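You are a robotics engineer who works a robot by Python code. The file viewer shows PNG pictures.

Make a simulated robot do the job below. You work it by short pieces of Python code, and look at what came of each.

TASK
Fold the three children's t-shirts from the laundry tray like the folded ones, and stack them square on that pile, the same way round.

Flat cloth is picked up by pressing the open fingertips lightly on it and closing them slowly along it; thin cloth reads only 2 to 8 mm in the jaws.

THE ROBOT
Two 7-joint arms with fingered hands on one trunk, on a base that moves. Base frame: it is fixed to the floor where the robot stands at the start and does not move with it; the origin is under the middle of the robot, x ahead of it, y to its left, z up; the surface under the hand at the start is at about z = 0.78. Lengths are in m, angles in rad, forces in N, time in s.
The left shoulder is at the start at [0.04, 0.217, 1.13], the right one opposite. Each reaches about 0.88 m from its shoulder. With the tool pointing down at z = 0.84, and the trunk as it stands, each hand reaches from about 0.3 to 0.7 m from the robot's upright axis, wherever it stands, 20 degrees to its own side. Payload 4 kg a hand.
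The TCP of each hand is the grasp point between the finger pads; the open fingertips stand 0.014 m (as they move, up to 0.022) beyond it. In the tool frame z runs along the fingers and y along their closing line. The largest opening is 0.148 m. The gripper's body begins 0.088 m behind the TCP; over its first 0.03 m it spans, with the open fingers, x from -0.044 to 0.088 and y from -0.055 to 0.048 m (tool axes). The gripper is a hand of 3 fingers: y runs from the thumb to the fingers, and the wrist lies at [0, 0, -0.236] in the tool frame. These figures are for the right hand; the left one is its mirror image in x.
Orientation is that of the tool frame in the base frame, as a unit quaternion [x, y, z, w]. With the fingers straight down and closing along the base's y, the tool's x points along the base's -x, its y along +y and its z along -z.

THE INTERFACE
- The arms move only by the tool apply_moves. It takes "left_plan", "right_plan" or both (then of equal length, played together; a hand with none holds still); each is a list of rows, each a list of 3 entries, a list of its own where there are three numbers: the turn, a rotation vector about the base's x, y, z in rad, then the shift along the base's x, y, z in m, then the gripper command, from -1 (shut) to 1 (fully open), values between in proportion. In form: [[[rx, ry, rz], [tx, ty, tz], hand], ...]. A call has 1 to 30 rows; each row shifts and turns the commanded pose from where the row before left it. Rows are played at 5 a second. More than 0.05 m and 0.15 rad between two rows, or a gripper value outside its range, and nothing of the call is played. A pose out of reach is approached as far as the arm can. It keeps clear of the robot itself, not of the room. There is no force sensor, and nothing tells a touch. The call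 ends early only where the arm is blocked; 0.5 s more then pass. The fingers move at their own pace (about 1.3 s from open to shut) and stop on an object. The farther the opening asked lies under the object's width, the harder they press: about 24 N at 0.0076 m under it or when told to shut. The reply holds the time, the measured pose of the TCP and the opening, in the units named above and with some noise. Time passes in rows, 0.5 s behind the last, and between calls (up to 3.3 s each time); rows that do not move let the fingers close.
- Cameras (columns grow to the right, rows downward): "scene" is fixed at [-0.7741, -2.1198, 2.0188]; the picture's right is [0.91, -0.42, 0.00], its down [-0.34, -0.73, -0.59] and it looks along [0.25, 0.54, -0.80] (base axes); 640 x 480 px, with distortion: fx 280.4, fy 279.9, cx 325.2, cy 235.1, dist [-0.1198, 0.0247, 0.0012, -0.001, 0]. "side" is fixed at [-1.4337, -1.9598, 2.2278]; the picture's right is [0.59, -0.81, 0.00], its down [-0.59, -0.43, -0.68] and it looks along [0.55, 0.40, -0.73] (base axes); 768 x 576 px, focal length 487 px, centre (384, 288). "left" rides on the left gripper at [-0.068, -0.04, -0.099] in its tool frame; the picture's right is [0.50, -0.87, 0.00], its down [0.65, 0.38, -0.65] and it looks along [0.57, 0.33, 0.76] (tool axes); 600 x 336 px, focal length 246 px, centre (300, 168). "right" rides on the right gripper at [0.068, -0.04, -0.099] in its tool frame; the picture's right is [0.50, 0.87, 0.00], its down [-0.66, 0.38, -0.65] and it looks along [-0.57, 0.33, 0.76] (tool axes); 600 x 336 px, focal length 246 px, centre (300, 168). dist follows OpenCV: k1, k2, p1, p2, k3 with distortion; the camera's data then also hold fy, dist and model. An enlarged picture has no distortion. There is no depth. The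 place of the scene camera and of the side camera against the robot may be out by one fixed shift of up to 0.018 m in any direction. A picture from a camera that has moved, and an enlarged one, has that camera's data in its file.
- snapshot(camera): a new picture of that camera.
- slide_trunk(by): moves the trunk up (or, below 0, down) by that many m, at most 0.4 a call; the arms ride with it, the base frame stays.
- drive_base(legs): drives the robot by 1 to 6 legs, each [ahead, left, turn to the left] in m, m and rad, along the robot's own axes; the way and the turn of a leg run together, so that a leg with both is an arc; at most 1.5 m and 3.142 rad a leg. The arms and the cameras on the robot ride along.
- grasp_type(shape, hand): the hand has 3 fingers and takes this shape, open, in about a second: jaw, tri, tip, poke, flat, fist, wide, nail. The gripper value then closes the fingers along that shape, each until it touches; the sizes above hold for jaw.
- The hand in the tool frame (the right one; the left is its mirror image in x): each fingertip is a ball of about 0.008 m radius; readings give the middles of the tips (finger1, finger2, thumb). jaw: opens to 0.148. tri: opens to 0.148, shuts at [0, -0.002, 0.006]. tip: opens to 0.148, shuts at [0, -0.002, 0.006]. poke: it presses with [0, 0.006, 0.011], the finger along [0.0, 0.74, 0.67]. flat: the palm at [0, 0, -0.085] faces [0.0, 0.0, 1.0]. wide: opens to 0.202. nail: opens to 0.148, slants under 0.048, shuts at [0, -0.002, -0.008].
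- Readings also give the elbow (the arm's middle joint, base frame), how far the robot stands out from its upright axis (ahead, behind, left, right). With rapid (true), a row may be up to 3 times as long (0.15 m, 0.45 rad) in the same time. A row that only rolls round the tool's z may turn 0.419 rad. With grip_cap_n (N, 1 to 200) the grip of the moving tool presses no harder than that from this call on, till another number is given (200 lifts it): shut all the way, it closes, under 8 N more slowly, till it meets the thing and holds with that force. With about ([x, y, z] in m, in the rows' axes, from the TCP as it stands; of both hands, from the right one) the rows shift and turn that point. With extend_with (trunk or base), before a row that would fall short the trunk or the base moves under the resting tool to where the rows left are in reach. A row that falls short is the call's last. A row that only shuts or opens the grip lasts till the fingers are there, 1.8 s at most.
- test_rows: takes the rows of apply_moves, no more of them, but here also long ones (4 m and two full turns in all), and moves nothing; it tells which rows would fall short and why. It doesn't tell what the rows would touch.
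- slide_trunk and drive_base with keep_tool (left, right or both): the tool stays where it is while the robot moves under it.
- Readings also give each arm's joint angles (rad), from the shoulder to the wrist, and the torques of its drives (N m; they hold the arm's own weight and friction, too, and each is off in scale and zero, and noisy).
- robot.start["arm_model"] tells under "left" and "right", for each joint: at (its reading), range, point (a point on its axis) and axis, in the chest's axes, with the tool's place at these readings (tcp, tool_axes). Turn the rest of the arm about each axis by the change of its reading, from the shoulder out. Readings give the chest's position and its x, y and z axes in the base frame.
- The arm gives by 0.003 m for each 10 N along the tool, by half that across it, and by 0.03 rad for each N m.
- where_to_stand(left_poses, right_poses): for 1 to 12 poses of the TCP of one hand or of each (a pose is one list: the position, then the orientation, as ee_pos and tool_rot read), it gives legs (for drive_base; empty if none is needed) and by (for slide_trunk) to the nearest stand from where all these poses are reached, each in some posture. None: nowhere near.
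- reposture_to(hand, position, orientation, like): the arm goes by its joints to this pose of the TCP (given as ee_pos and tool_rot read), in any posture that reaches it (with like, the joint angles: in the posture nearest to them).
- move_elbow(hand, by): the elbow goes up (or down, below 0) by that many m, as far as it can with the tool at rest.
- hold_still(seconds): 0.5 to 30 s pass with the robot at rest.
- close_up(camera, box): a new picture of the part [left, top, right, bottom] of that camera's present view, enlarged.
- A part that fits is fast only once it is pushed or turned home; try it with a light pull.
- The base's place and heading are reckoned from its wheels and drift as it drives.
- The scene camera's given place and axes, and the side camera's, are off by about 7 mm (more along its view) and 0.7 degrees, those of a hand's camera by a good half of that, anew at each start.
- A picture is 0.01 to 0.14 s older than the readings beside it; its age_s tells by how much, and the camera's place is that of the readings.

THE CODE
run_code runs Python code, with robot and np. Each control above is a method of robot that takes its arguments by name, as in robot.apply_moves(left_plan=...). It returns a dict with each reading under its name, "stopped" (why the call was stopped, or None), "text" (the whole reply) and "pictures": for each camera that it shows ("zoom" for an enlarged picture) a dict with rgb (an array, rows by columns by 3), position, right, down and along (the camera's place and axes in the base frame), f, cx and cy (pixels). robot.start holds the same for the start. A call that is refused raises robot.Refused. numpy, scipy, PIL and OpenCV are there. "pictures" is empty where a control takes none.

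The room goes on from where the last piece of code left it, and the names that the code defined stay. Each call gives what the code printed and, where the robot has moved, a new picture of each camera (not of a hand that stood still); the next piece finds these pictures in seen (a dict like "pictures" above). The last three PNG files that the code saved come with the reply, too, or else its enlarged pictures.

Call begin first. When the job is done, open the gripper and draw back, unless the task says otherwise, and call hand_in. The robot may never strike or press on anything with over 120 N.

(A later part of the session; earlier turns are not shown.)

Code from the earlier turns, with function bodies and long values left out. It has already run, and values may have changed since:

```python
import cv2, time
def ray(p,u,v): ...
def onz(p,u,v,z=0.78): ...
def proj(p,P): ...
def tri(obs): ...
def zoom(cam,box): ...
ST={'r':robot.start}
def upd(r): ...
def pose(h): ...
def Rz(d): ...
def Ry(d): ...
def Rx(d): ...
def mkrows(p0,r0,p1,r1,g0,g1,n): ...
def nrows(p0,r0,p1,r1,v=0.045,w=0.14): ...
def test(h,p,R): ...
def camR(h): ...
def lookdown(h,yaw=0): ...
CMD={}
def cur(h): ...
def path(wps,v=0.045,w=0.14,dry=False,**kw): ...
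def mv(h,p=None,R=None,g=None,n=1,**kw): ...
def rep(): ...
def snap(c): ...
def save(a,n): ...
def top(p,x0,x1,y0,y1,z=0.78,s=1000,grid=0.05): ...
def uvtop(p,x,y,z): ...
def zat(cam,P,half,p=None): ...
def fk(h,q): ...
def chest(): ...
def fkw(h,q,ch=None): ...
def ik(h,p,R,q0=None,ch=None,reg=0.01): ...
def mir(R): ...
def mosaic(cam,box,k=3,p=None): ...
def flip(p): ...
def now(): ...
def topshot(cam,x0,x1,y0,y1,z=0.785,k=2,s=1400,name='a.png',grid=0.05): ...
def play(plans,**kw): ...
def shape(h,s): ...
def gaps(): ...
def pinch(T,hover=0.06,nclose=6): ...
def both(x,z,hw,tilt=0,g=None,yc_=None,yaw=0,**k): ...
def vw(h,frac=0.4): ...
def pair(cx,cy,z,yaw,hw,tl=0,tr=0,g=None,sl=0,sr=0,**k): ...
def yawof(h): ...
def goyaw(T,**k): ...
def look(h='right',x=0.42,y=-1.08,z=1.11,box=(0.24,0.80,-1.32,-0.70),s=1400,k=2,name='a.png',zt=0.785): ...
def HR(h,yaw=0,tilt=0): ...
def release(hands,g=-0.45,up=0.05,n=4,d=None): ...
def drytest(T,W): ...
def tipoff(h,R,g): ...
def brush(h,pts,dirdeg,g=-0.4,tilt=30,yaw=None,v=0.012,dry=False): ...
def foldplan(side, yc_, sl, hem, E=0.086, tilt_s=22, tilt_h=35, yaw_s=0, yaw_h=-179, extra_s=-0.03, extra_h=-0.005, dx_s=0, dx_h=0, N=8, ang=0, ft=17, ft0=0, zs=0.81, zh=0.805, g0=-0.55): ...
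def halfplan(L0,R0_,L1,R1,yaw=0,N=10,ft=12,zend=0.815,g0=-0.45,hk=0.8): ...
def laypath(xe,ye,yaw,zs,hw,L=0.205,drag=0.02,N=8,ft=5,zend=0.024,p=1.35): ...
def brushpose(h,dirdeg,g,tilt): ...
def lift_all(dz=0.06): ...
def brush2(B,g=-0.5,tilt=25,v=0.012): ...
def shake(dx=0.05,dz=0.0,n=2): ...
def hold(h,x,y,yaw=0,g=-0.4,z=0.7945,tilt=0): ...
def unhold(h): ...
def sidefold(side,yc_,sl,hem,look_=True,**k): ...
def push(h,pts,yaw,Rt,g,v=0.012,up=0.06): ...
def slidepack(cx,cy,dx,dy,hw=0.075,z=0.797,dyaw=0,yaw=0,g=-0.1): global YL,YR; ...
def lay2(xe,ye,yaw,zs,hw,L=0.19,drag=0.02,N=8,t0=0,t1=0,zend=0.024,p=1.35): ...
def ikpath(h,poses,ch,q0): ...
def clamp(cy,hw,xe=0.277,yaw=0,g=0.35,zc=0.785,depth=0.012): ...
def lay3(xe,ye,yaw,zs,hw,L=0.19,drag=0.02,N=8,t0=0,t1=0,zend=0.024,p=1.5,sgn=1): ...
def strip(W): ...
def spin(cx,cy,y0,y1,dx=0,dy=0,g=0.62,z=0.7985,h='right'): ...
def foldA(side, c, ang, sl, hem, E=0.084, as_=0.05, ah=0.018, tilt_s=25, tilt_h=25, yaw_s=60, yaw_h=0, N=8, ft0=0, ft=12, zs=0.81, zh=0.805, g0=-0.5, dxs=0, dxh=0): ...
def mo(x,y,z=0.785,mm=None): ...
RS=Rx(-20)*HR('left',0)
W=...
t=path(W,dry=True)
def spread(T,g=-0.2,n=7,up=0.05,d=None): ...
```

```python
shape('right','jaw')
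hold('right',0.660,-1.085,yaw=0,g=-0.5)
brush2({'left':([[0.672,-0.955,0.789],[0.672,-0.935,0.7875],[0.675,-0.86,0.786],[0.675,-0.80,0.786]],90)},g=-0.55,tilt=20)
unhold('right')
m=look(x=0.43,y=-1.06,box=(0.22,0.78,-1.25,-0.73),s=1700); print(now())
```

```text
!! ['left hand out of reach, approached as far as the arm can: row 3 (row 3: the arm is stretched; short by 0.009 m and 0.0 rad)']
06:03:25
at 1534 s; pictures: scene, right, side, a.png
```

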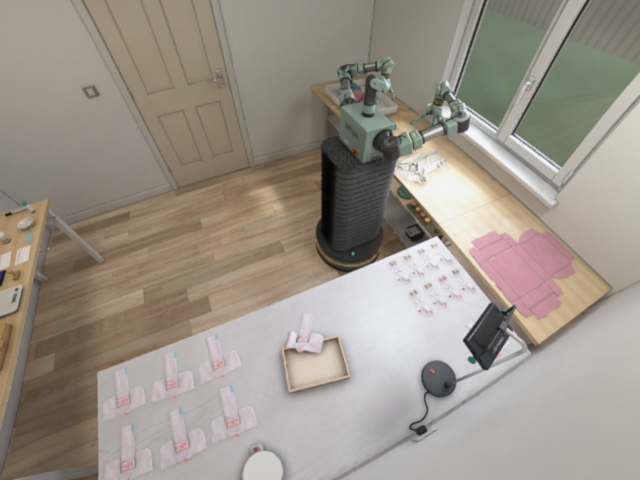

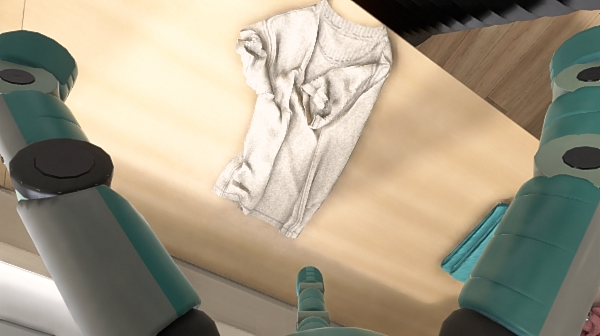

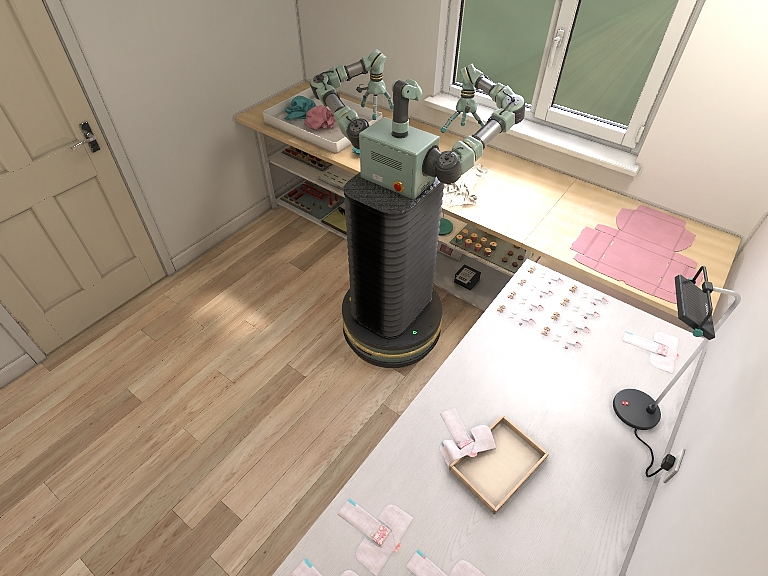

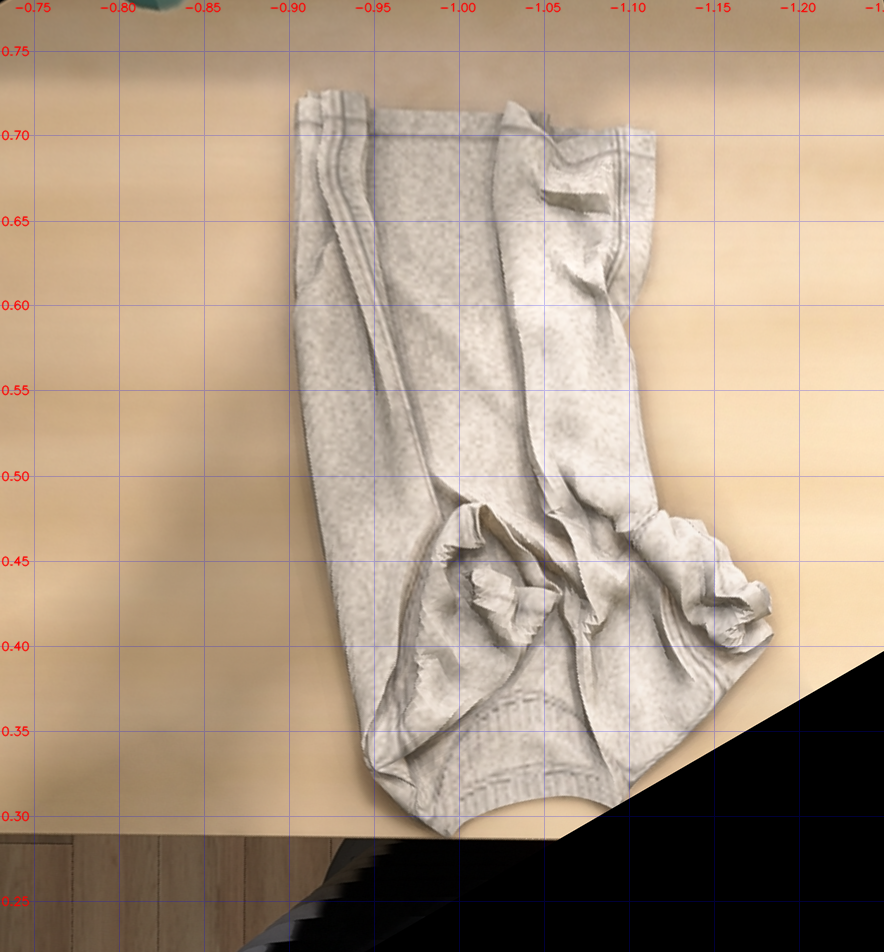

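```python
shape('right','jaw')
goyaw({'right':([0.62,-1.13,0.88],0,None,-0.55),'left':([0.43,-0.98,0.90],0,None,-0.3)})
path([{'left':([0.432,-1.022,0.87],HR('left',0),-0.3)},{'left':([0.432,-1.025,0.815],HR('left',0),-0.3),'v':0.025},{'left':(None,None,-1),'n':6},{'left':(None,None,-1),'n':1}])
path([{'left':([0.43,-0.96,0.87],None,None),'v':0.025}])
pinch({'right':([0.668,-1.098,0.7955],HR('right',0),-0.53)},nclose=7)
path([{'right':([0.665,-1.10,0.81],None,None),'v':0.02}]); print(gaps())
if min(gaps())>0.008:
    path([{'left':([0.44,-0.86,0.96],None,None),'v':0.03},{'left':([0.46,-0.76,0.92],None,None),'v':0.03},{'left':([0.45,-0.735,0.84],None,None),'v':0.03}]); print(gaps())
    save(zoom('scene',[380,110,480,190]),'c.png')
    pl=snap('left'); save(top(pl,0.40,0.78,-1.15,-0.70,0.785,1800),'a.png')
print(now())
```

```text
pinch {'right': ([0.6693, -1.0967, 0.7941], 0.0176)}
(0.0001, 0.0162)
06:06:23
at 1553 s; pictures: scene, right, left, side
```

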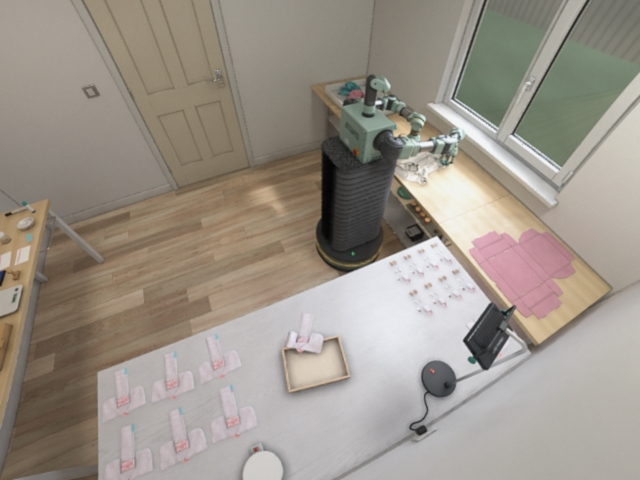

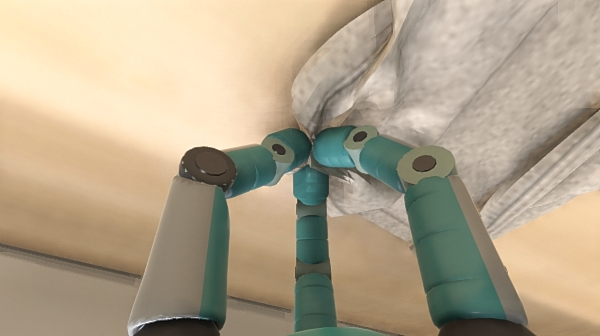

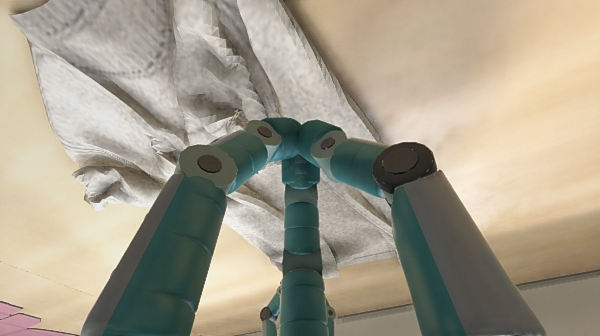

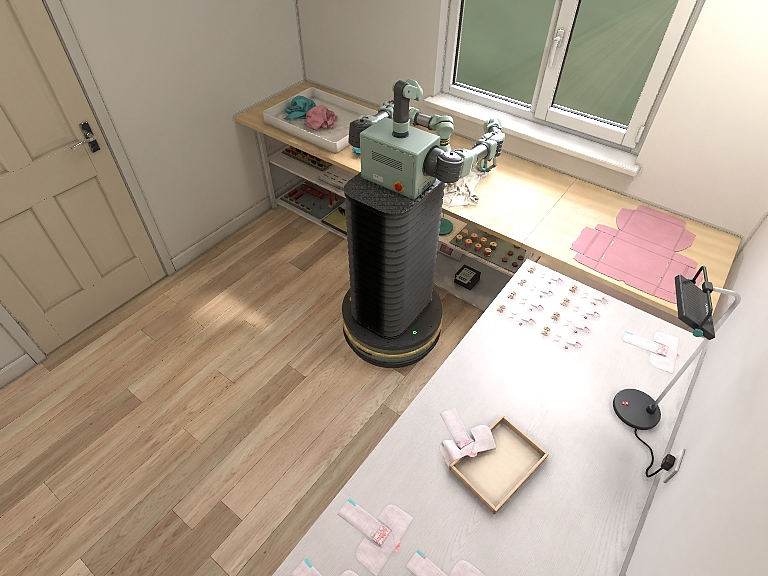

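```python
path([{'left':([0.43,-0.97,0.90],HR('left',0),1),'n':4},{'left':(None,None,1),'n':3}])
p1=snap('left'); z1=zat('left',[0.42,-1.02,0.80],0.07,p1)
path([{'left':([0.43,-0.90,0.87],HR('left',-40),1)}])
p2=snap('left'); z2=zat('left',[0.42,-1.02,0.80],0.07,p2)
save(np.vstack([z1['rgb'],z2['rgb']]),'b.png')
save(np.hstack([top(p1,0.32,0.52,-1.10,-0.90,0.80,2500,0.02),top(p2,0.32,0.52,-1.10,-0.90,0.80,2500,0.02)]),'a.png'); print(p1['position'],p2['position'])
```

```text
[ 0.3623 -0.929   0.9986] [ 0.4056 -0.8241  0.9708]
at 1564 s; pictures: scene, left, side, b.png, a.png
```

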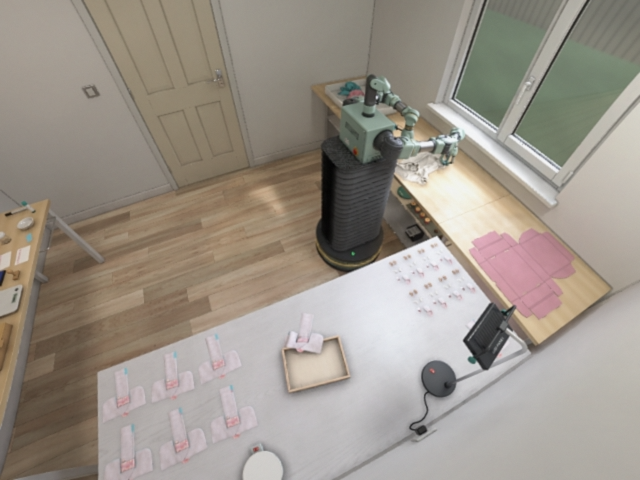

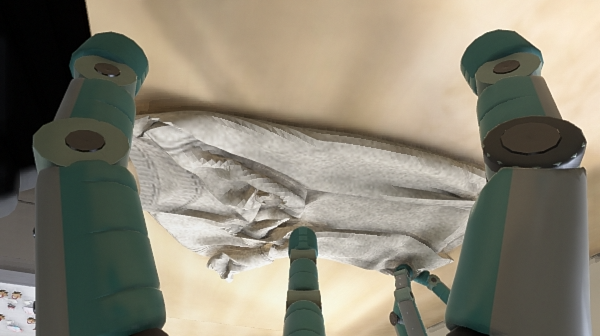

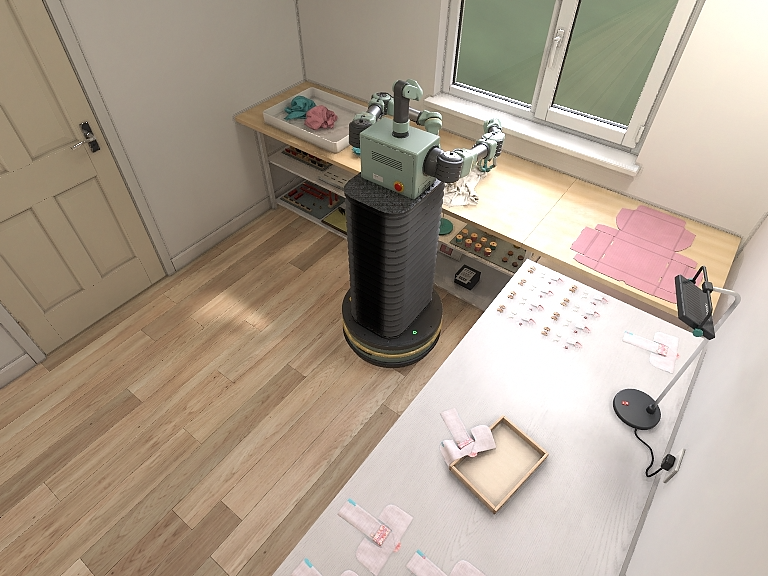

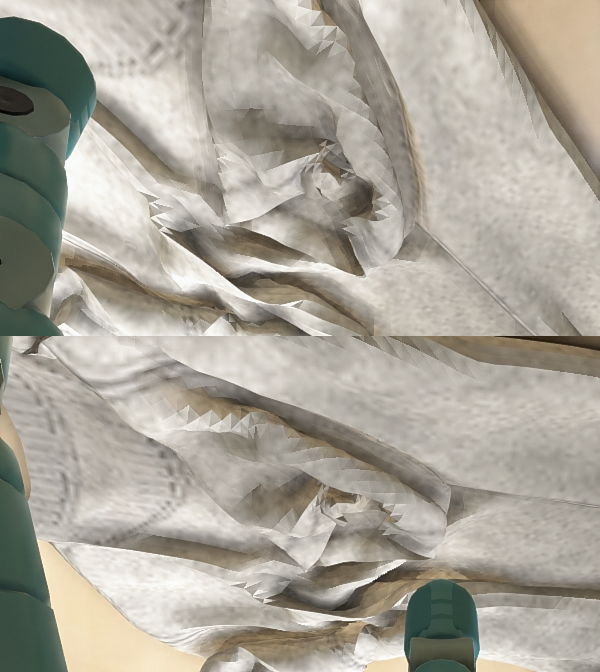

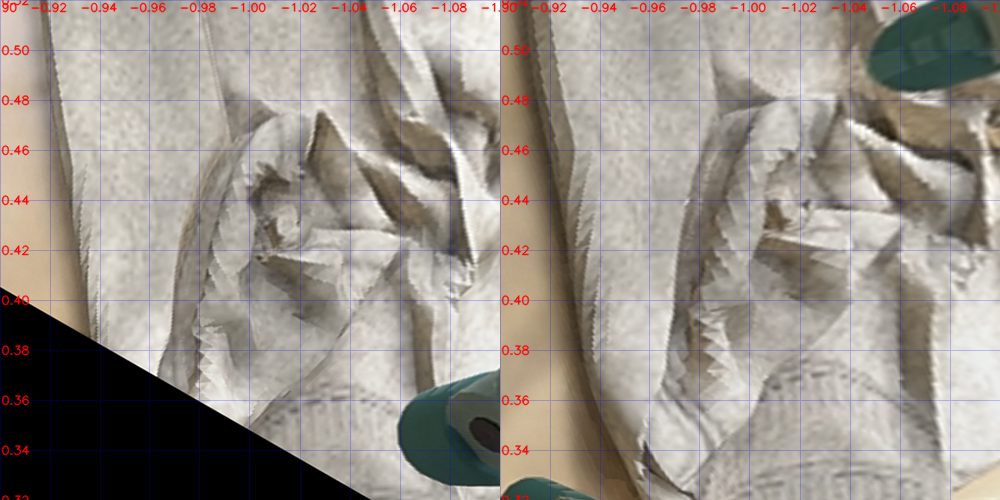

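```python
path([{'left':([0.425,-1.002,0.86],HR('left',0),-0.35),'n':5},{'left':([0.425,-1.002,0.804],HR('left',0),-0.35),'v':0.02},{'left':(None,None,-1),'n':7},{'left':(None,None,-1),'n':1}])
path([{'left':([0.43,-0.96,0.87],None,None),'v':0.025}]); print(gaps())
if min(gaps())>0.008:
    path([{'left':([0.44,-0.87,0.95],None,None),'v':0.03},{'left':([0.46,-0.79,0.92],None,None),'v':0.03},{'left':([0.46,-0.76,0.85],None,None),'v':0.03}]); print(gaps())
    save(zoom('scene',[380,110,480,190]),'c.png')
    pl=snap('left'); save(top(pl,0.40,0.78,-1.15,-0.70,0.785,1800),'a.png')
print(now())
```

```text
(0.0111, 0.0146)
(0.0111, 0.0145)
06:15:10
at 1580 s; pictures: scene, right, left, side, c.png, a.png
```

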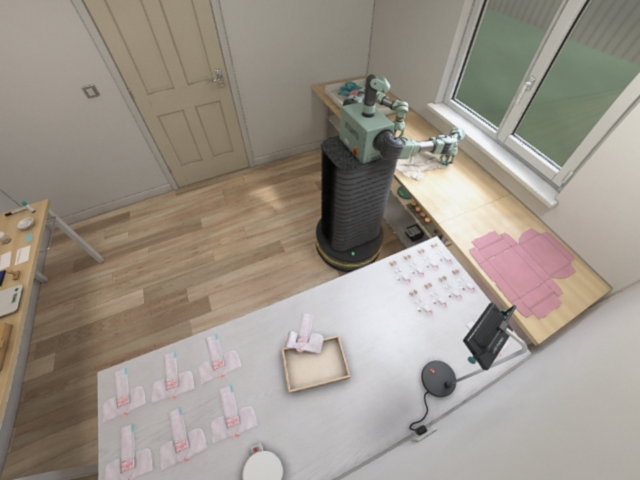

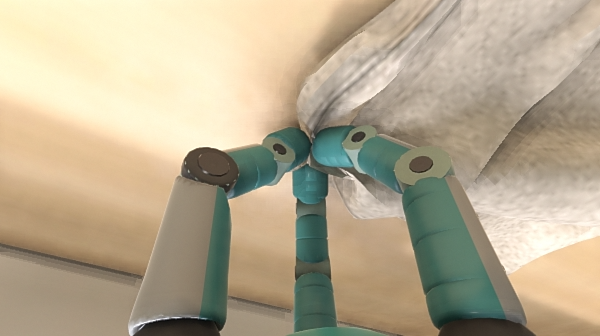

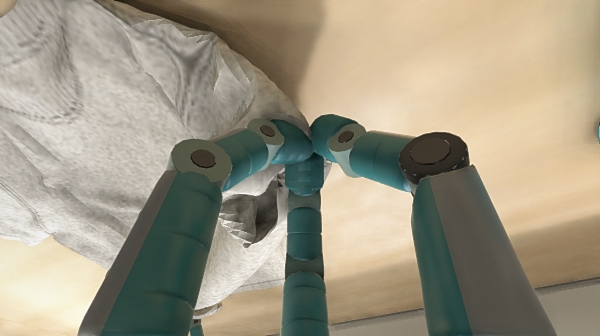

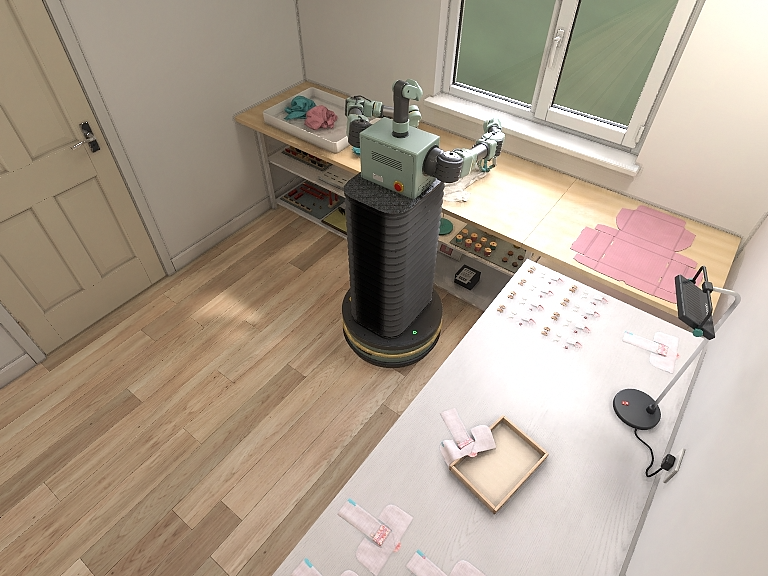

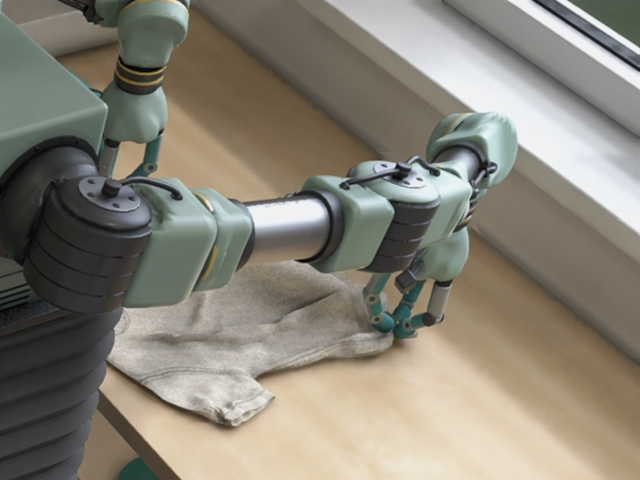

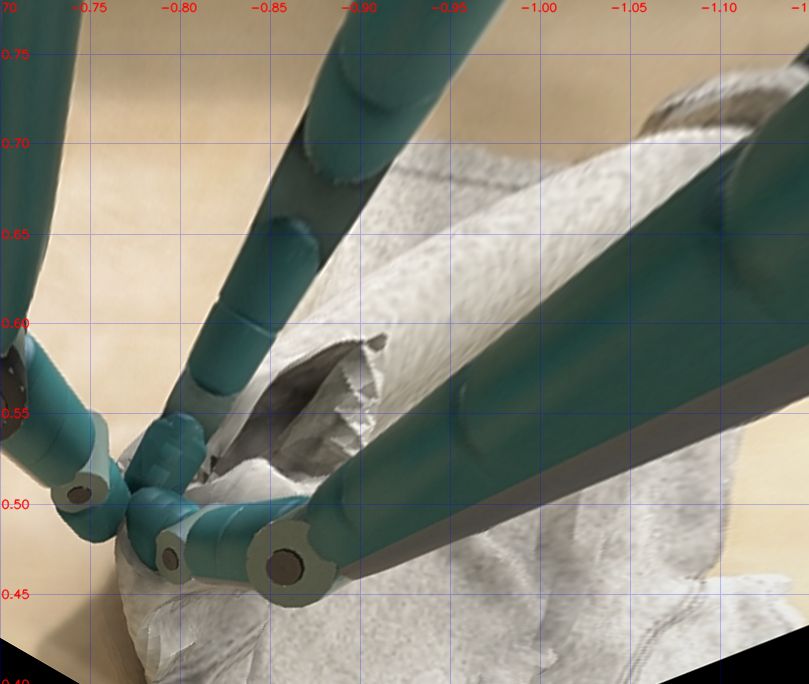

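```python
path([{'left':([0.47,-0.765,0.815],None,None),'v':0.02}])
release(['left'],g=-0.2,up=0.06)
path([{'left':([0.53,-0.80,0.97],HR('left',0),1)}])
pl=snap('left'); m=topshot('left',0.45,0.78,-1.15,-0.70,z=0.785,k=2,s=2000); print(gaps(),now())
```

```text
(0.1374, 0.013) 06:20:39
at 1595 s; pictures: scene, left, side, a.png
```

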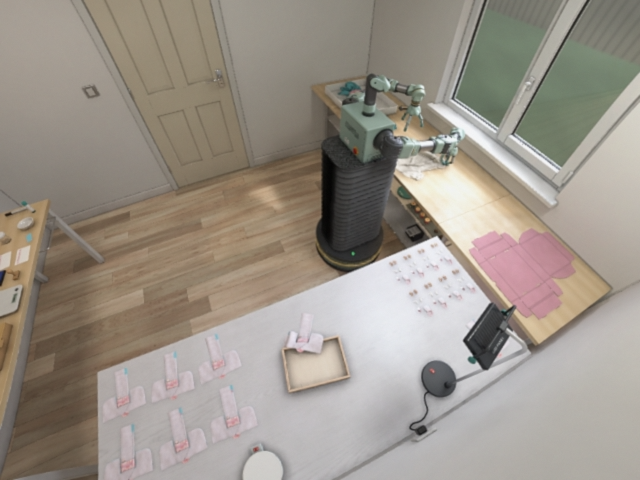

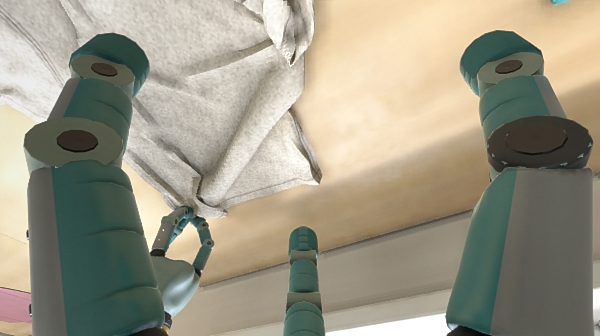

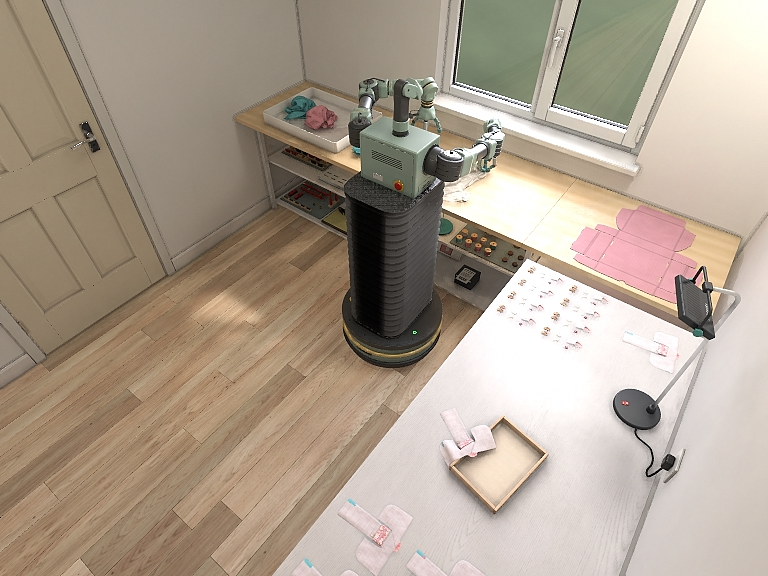

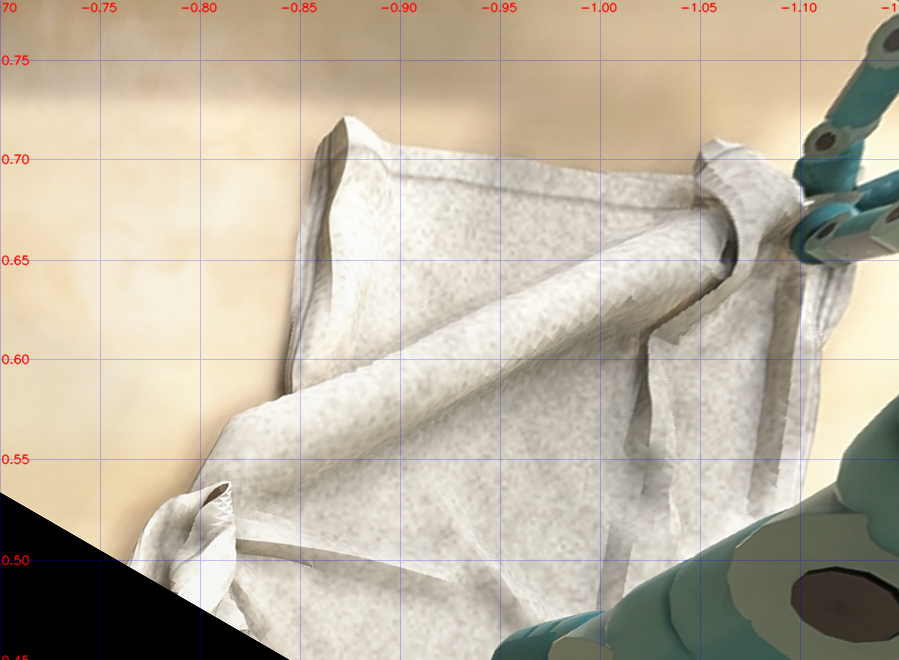

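```python
pinch({'left':([0.683,-0.870,0.7965],HR('left',0,7),-0.52)},nclose=7)
YL=YR=0
path([{'left':([0.66,-0.86,0.86],HR('left',0,7),None),'right':([0.65,-1.10,0.86],None,None),'v':0.03}]); print(gaps())
if min(gaps())>0.008:
    path([pair(0.52,-0.98,1.08,0,0.125,v=0.045),pair(0.44,-0.98,1.28,0,0.135,v=0.045)]); print(gaps())
    shake(0.05,0,2); print(gaps())
    save(zoom('side',[400,60,540,180]),'a.png'); save(zoom('scene',[380,90,500,190]),'c.png')
print(now())
```

```text
pinch {'left': ([0.6845, -0.8693, 0.7976], 0.0139)}
(0.0139, 0.013)
(0.0136, 0.013)
(0.0136, 0.013)
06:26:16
at 1618 s; pictures: scene, right, left, side, a.png, c.png
```

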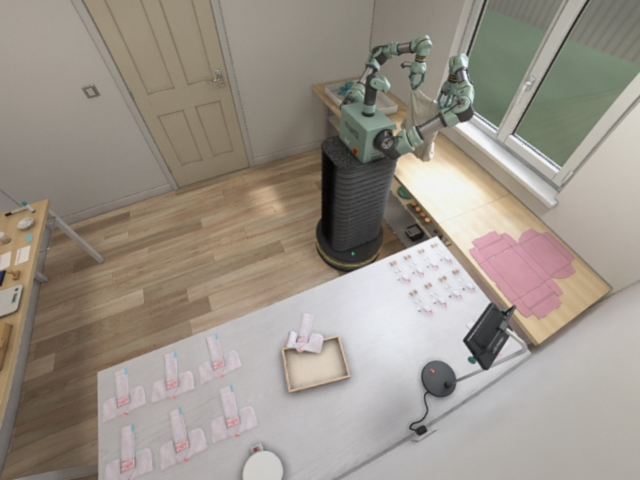

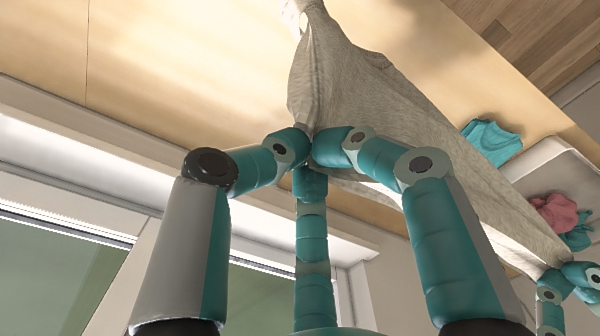

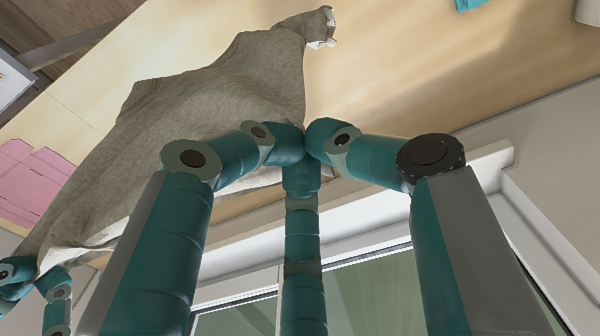

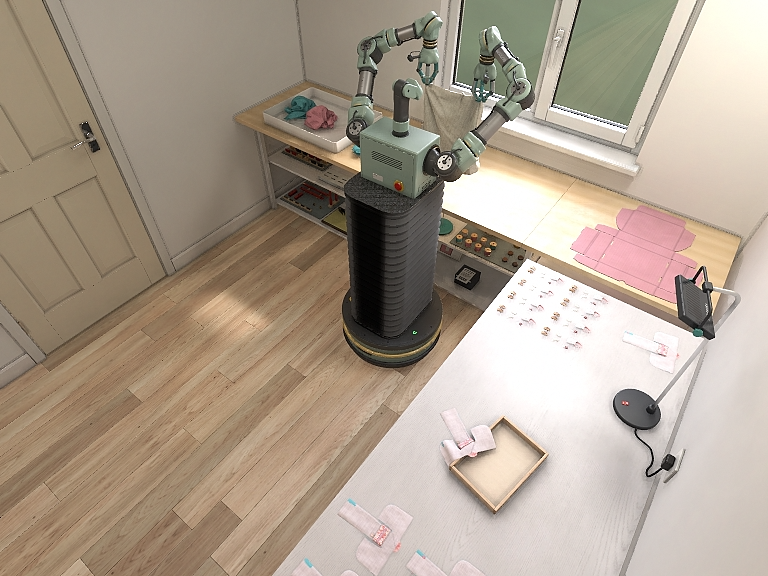

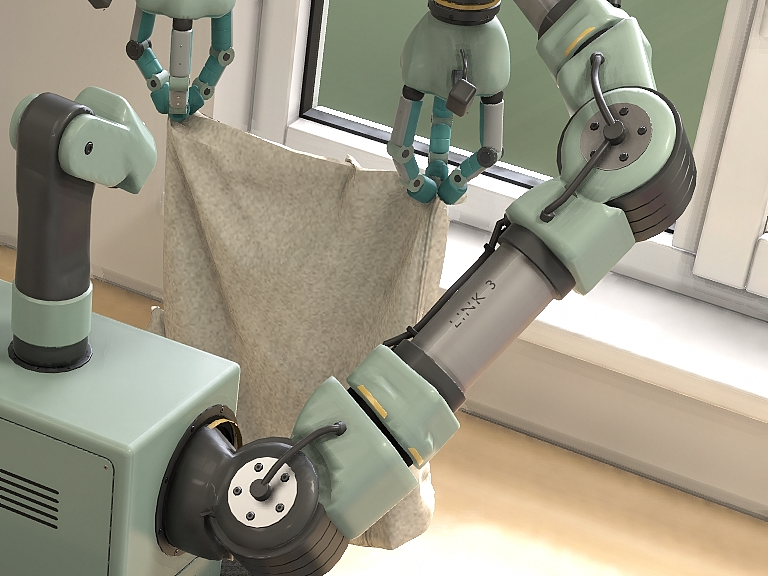

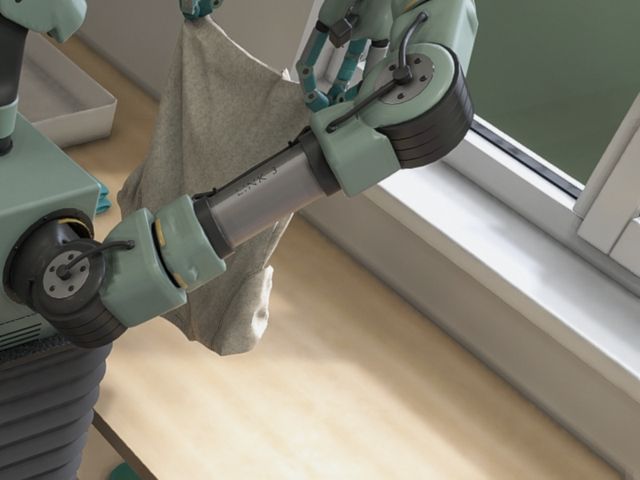

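```python
def edgedrag(cy,hw,xend,tilt=10):
    bx=ST['r']['robot x, y, heading'][0]
    path([pair(0.40,cy,1.28,0,hw,v=0.04)])
    upd(robot.drive_base(legs=[[-0.07-bx,0,0]])); CMD.clear()
    ok=path([pair(0.245,cy,1.26,0,hw,v=0.035),pair(0.245,cy,1.02,0,hw,v=0.045),pair(0.33,cy,0.92,0,hw,v=0.035),pair(0.45,cy,0.86,0,hw,v=0.035),pair(0.54,cy,0.84,0,hw,v=0.03)])
    if not ok: return False
    upd(robot.drive_base(legs=[[0.008-ST['r']['robot x, y, heading'][0],0,0]])); CMD.clear()
    ok=path([pair(xend-0.02,cy,0.82,0,hw,tilt*0.7,tilt*0.7,v=0.015),pair(xend,cy,0.805,0,hw,tilt,tilt,v=0.012)]); print(gaps())
    return ok
if edgedrag(-0.98,0.142,0.658,tilt=4):
    release(['left','right'],g=-0.4,up=0.05,d={'left':[-0.005,0,0],'right':[-0.005,0,0]})
    save(np.vstack([snap('left')['rgb'],snap('right')['rgb']]),'b.png')
    m=look(x=0.41,box=(0.22,0.78,-1.30,-0.66),s=1500)
print(now())
```

```text
(0.0135, 0.013)
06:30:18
at 1642 s; pictures: scene, right, left, side, b.png, a.png
```

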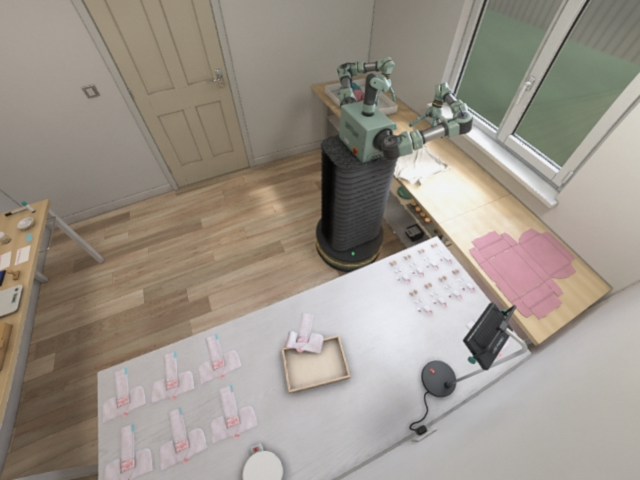

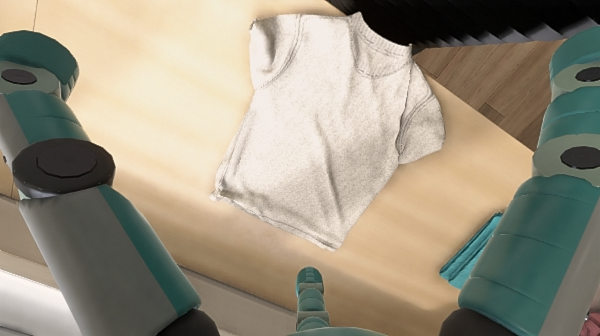

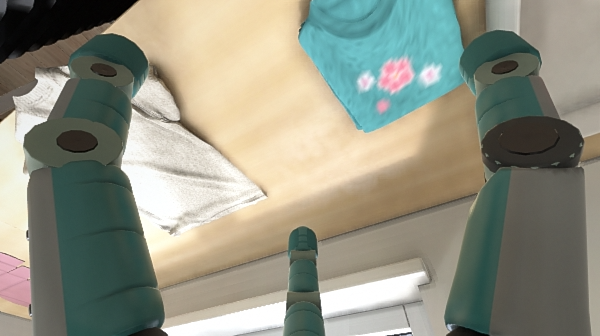

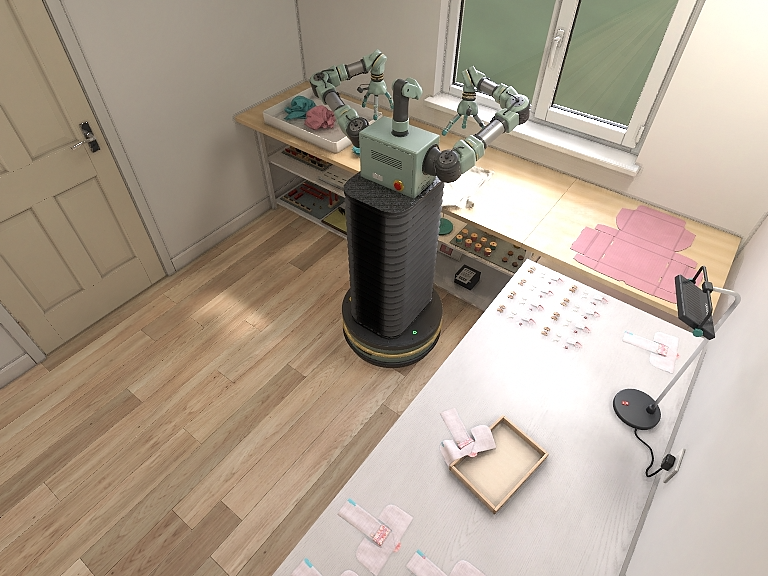

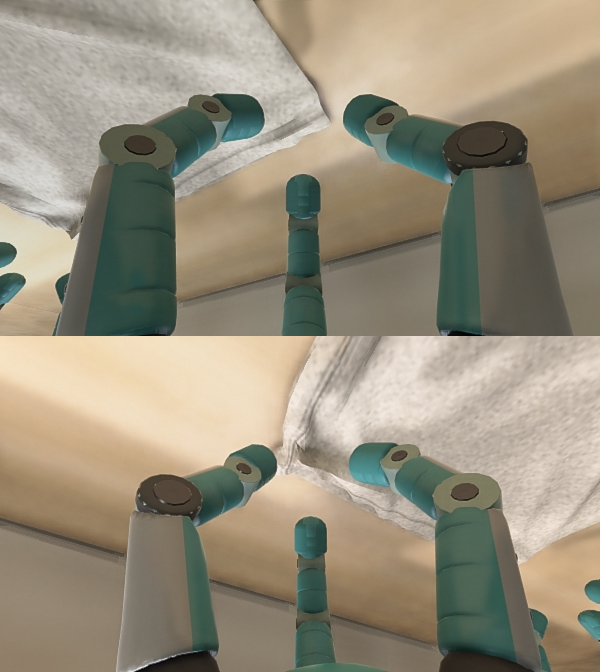

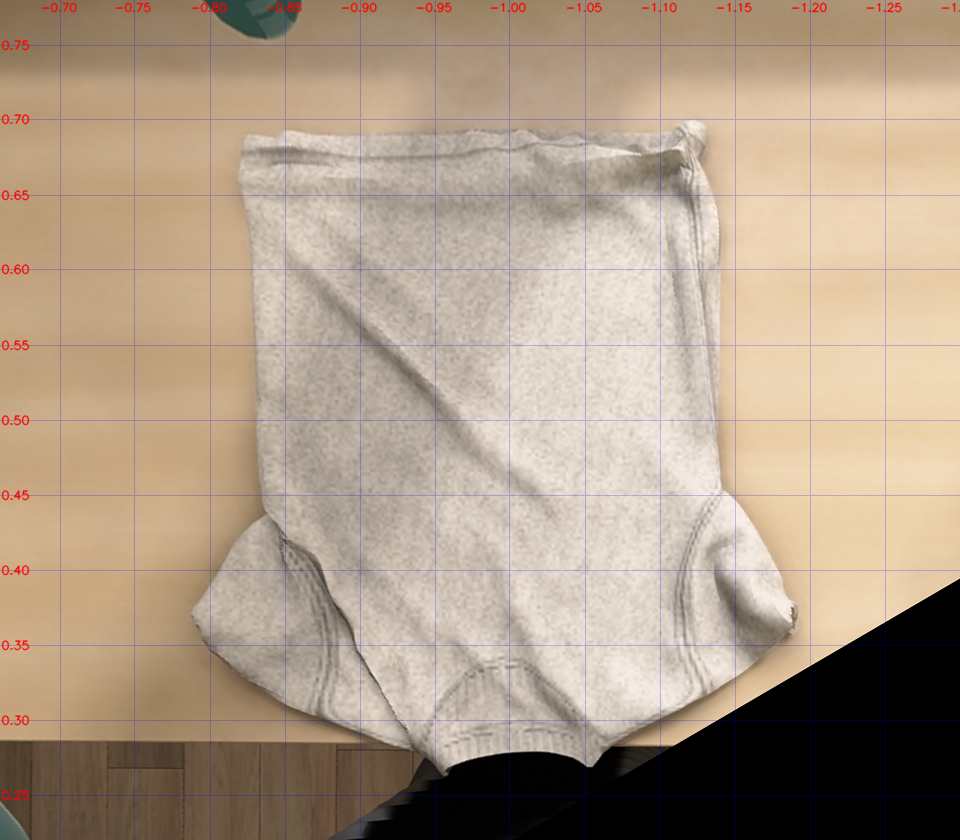

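```python
def foldgo(side,C,ANG,sl,hem,g0=-0.56,yaw_s=60,yaw_h=0,**k):
    shape('right','jaw'); shape('left','jaw')
    T,W,hs,hh,ys,yh,n=foldA(side,C,ANG,sl,hem,ft0=0,tilt_h=25,ft=12,yaw_s=yaw_s,yaw_h=yaw_h,g0=g0,**k)
    RS=Rx(side*25)*HR(hs,ys)
    for w in W: w[hs]=(w[hs][0],RS,None)
    goyaw({hh:([0.57,C[1]+side*0.34,0.95],yh,None,g0),hs:([sl[0],C[1]+side*0.10,0.90],ys,None,g0)})
    lean={hs:([sl[0],sl[1]-side*0.002,0.812],RS,None)}
    seq=[{hs:(np.array(T[hs][0]),T[hs][1],None)},lean,{hh:([hem[0],hem[1],0.855],T[hh][1],None)},{hh:(np.array(T[hh][0]),T[hh][1],None)}]+[{k_:v for k_,v in w.items() if k_!='n'} for w in W]
    t=path(seq,dry=True,v=0.2,w=0.6)
    if 'short' in t: print(t[:700]); return None
    F=dict(T=T,W=W,hs=hs,hh=hh,side=side,n=n,C=C,ANG=ANG,lean=lean); globals()['F']=F
    pinch({hs:T[hs]},nclose=7); path([{**lean,'n':4}])
    if ST['r'][hs+'_finger_gap']<0.004: print('sleeve missed',gaps()); return None
    if not pinch({hh:T[hh]},nclose=7): return None
    path(W[:2]); print(gaps())
    if min(gaps())<0.004: return None
    path(W[2:]); print(gaps(),np.round(W[-1][hs][0],3),np.round(W[-1][hh][0],3)); foldview(); return F
def foldview(E=0.084):
    ps=snap(F['hs']); ph=snap(F['hh']); yc=F['C'][1]; s=F['side']; y0,y1=sorted([yc-s*0.07,yc+s*0.18]); ims=[]
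    for p,z in((ps,0.80),(ph,0.79)):
        im=top(p,0.24,0.74,y0,y1,z,1600)
        for x in np.arange(0.26,0.72,0.02):
            y=yc+(x-0.5)*np.tan(np.radians(F['ANG']))+s*E; cv2.circle(im,(int((y1-y)*1600),int((0.74-x)*1600)),2,(255,0,0),-1)
        ims.append(im)
    save(np.hstack(ims),'a.png'); save(zoom('scene',[390,120,480,190]),'c.png')
C=np.array([0.5,-0.988]); ANG=3.7
foldgo(1,C,ANG,(0.363,-0.808),(0.665,-0.838),as_=0.035,ah=0.018,zs=0.812); print(now())
```

```text
left hand would fall short: row 13 (row 13: the arm is stretched; short by 0.004 m and 0.017 rad; the last pose is in reach with the trunk moved by -0.25 m; with extend_with the robot looks for a place from which the rows are in reach)
left fingertips at the last pose, as now bent (base frame): [[0.651, -0.937, 0.791], [0.692, -0.94, 0.799], [0.671, -0.906, 0.811]]
right fingertips at the last pose, as now bent (base frame): [[0.352, -0.989, 0.802], [0.373, -0.957, 0.818], [0.394, -0.989, 0.802]]
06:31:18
at 1646 s; pictures: scene, right, left, side
```

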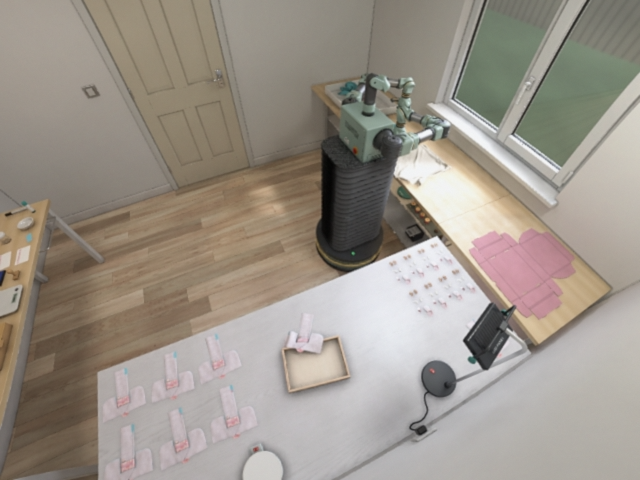

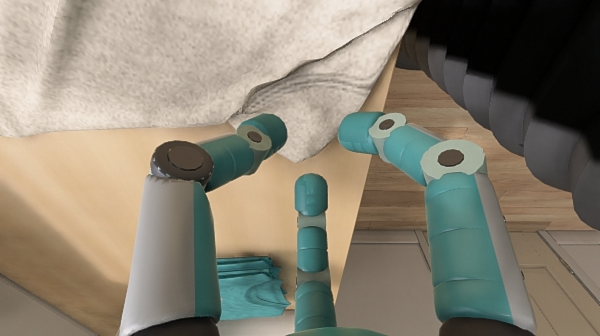

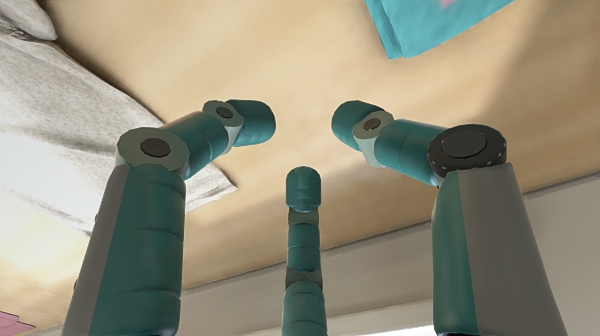

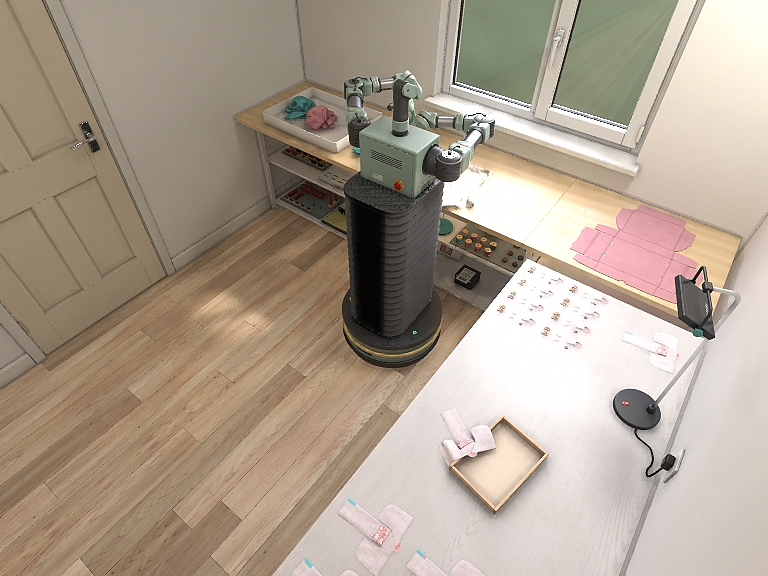

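```python
FT=18
def foldgo(side,C,ANG,sl,hem,g0=-0.56,yaw_s=60,yaw_h=0,tilt_h=25,**k):
    shape('right','jaw'); shape('left','jaw')
    T,W,hs,hh,ys,yh,n=foldA(side,C,ANG,sl,hem,ft0=0,tilt_h=tilt_h,ft=FT,yaw_s=yaw_s,yaw_h=yaw_h,g0=g0,**k)
    RS=Rx(side*25)*HR(hs,ys)
    for w in W: w[hs]=(w[hs][0],RS,None)
    goyaw({hh:([0.57,C[1]+side*0.34,0.95],yh,None,g0),hs:([sl[0],C[1]+side*0.10,0.90],ys,None,g0)})
    lean={hs:([sl[0],sl[1]-side*0.002,0.812],RS,None)}
    seq=[{hs:(np.array(T[hs][0]),T[hs][1],None)},lean,{hh:([hem[0],hem[1],0.855],T[hh][1],None)},{hh:(np.array(T[hh][0]),T[hh][1],None)}]+[{k_:v for k_,v in w.items() if k_!='n'} for w in W]
    t=path(seq,dry=True,v=0.2,w=0.6)
    if 'short' in t: print(t[:700]); return None
    F=dict(T=T,W=W,hs=hs,hh=hh,side=side,n=n,C=C,ANG=ANG,lean=lean); globals()['F']=F
    pinch({hs:T[hs]},nclose=7); path([{**lean,'n':4}])
    if ST['r'][hs+'_finger_gap']<0.004: print('sleeve missed',gaps()); return None
    if not pinch({hh:T[hh]},nclose=7): return None
    path(W[:2]); print(gaps())
    if min(gaps())<0.004: return None
    path(W[2:]); print(gaps(),np.round(W[-1][hs][0],3),np.round(W[-1][hh][0],3)); foldview(); return F
pr=snap('right'); save(top(pr,0.28,0.48,-0.92,-0.74,0.79,3000,0.02),'b.png')
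foldgo(1,C,ANG,(0.361,-0.809),(0.665,-0.838),as_=0.035,ah=0.018,zs=0.812); print(now())
```

```text
pinch {'right': ([0.3606, -0.809, 0.7967], 0.017)}
pinch {'left': ([0.664, -0.8377, 0.7974], 0.011)}
(0.0001, 0.0167)
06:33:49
at 1662 s; pictures: scene, right, left, side, b.png
```

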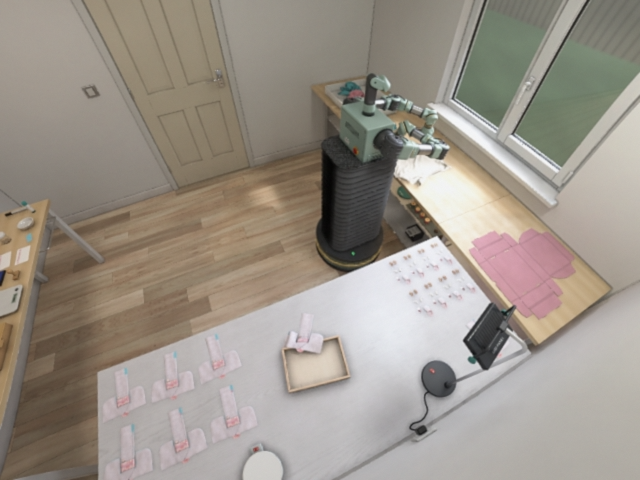

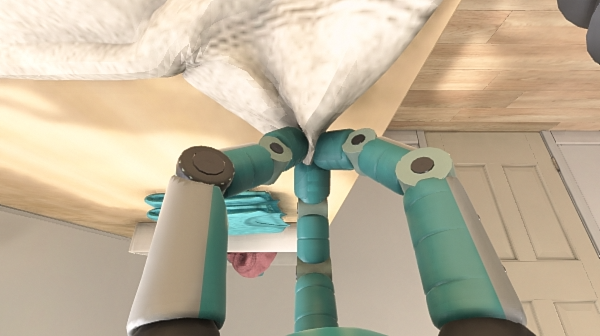

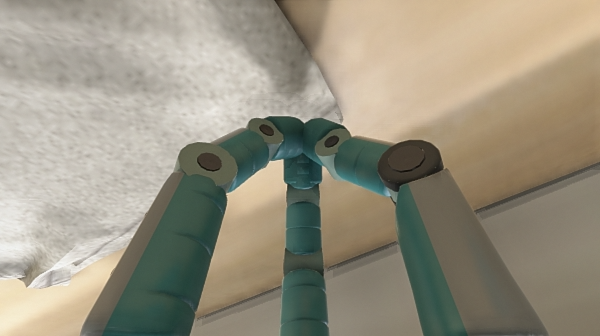

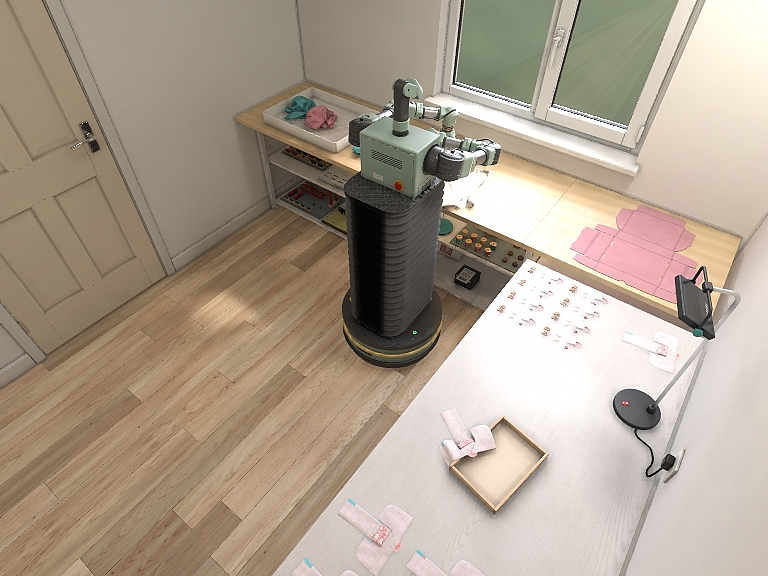

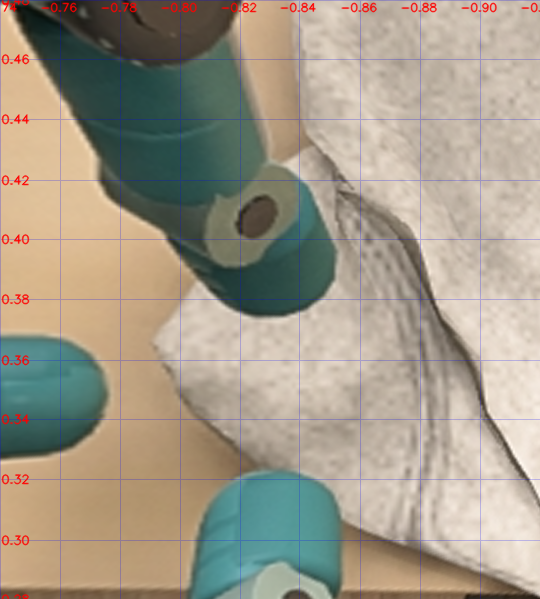

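```python
def foldretry(hem,g0=-0.36,R=None):
    hs,hh,W=F['hs'],F['hh'],F['W']
    path([{**F['lean'],hh:([hem[0]-0.005,hem[1],0.855],F['T'][hh][1],g0),'n':4}])
    if not pinch({hh:([hem[0],hem[1],0.7955],R or F['T'][hh][1],g0)},nclose=8): return
    path(W[:2]); print(gaps())
    if min(gaps())<0.004: return
    path(W[2:]); print(gaps(),np.round(W[-1][hs][0],3),np.round(W[-1][hh][0],3)); foldview()
foldretry((0.660,-0.838)); print(now())
```

```text
pinch {'left': ([0.6583, -0.8381, 0.7958], 0.0138)}
(0.0137, 0.0167)
(0.0, 0.0167) [ 0.372 -0.981  0.812] [ 0.671 -0.93   0.805]
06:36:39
at 1676 s; pictures: scene, right, left, side, a.png, c.png
```

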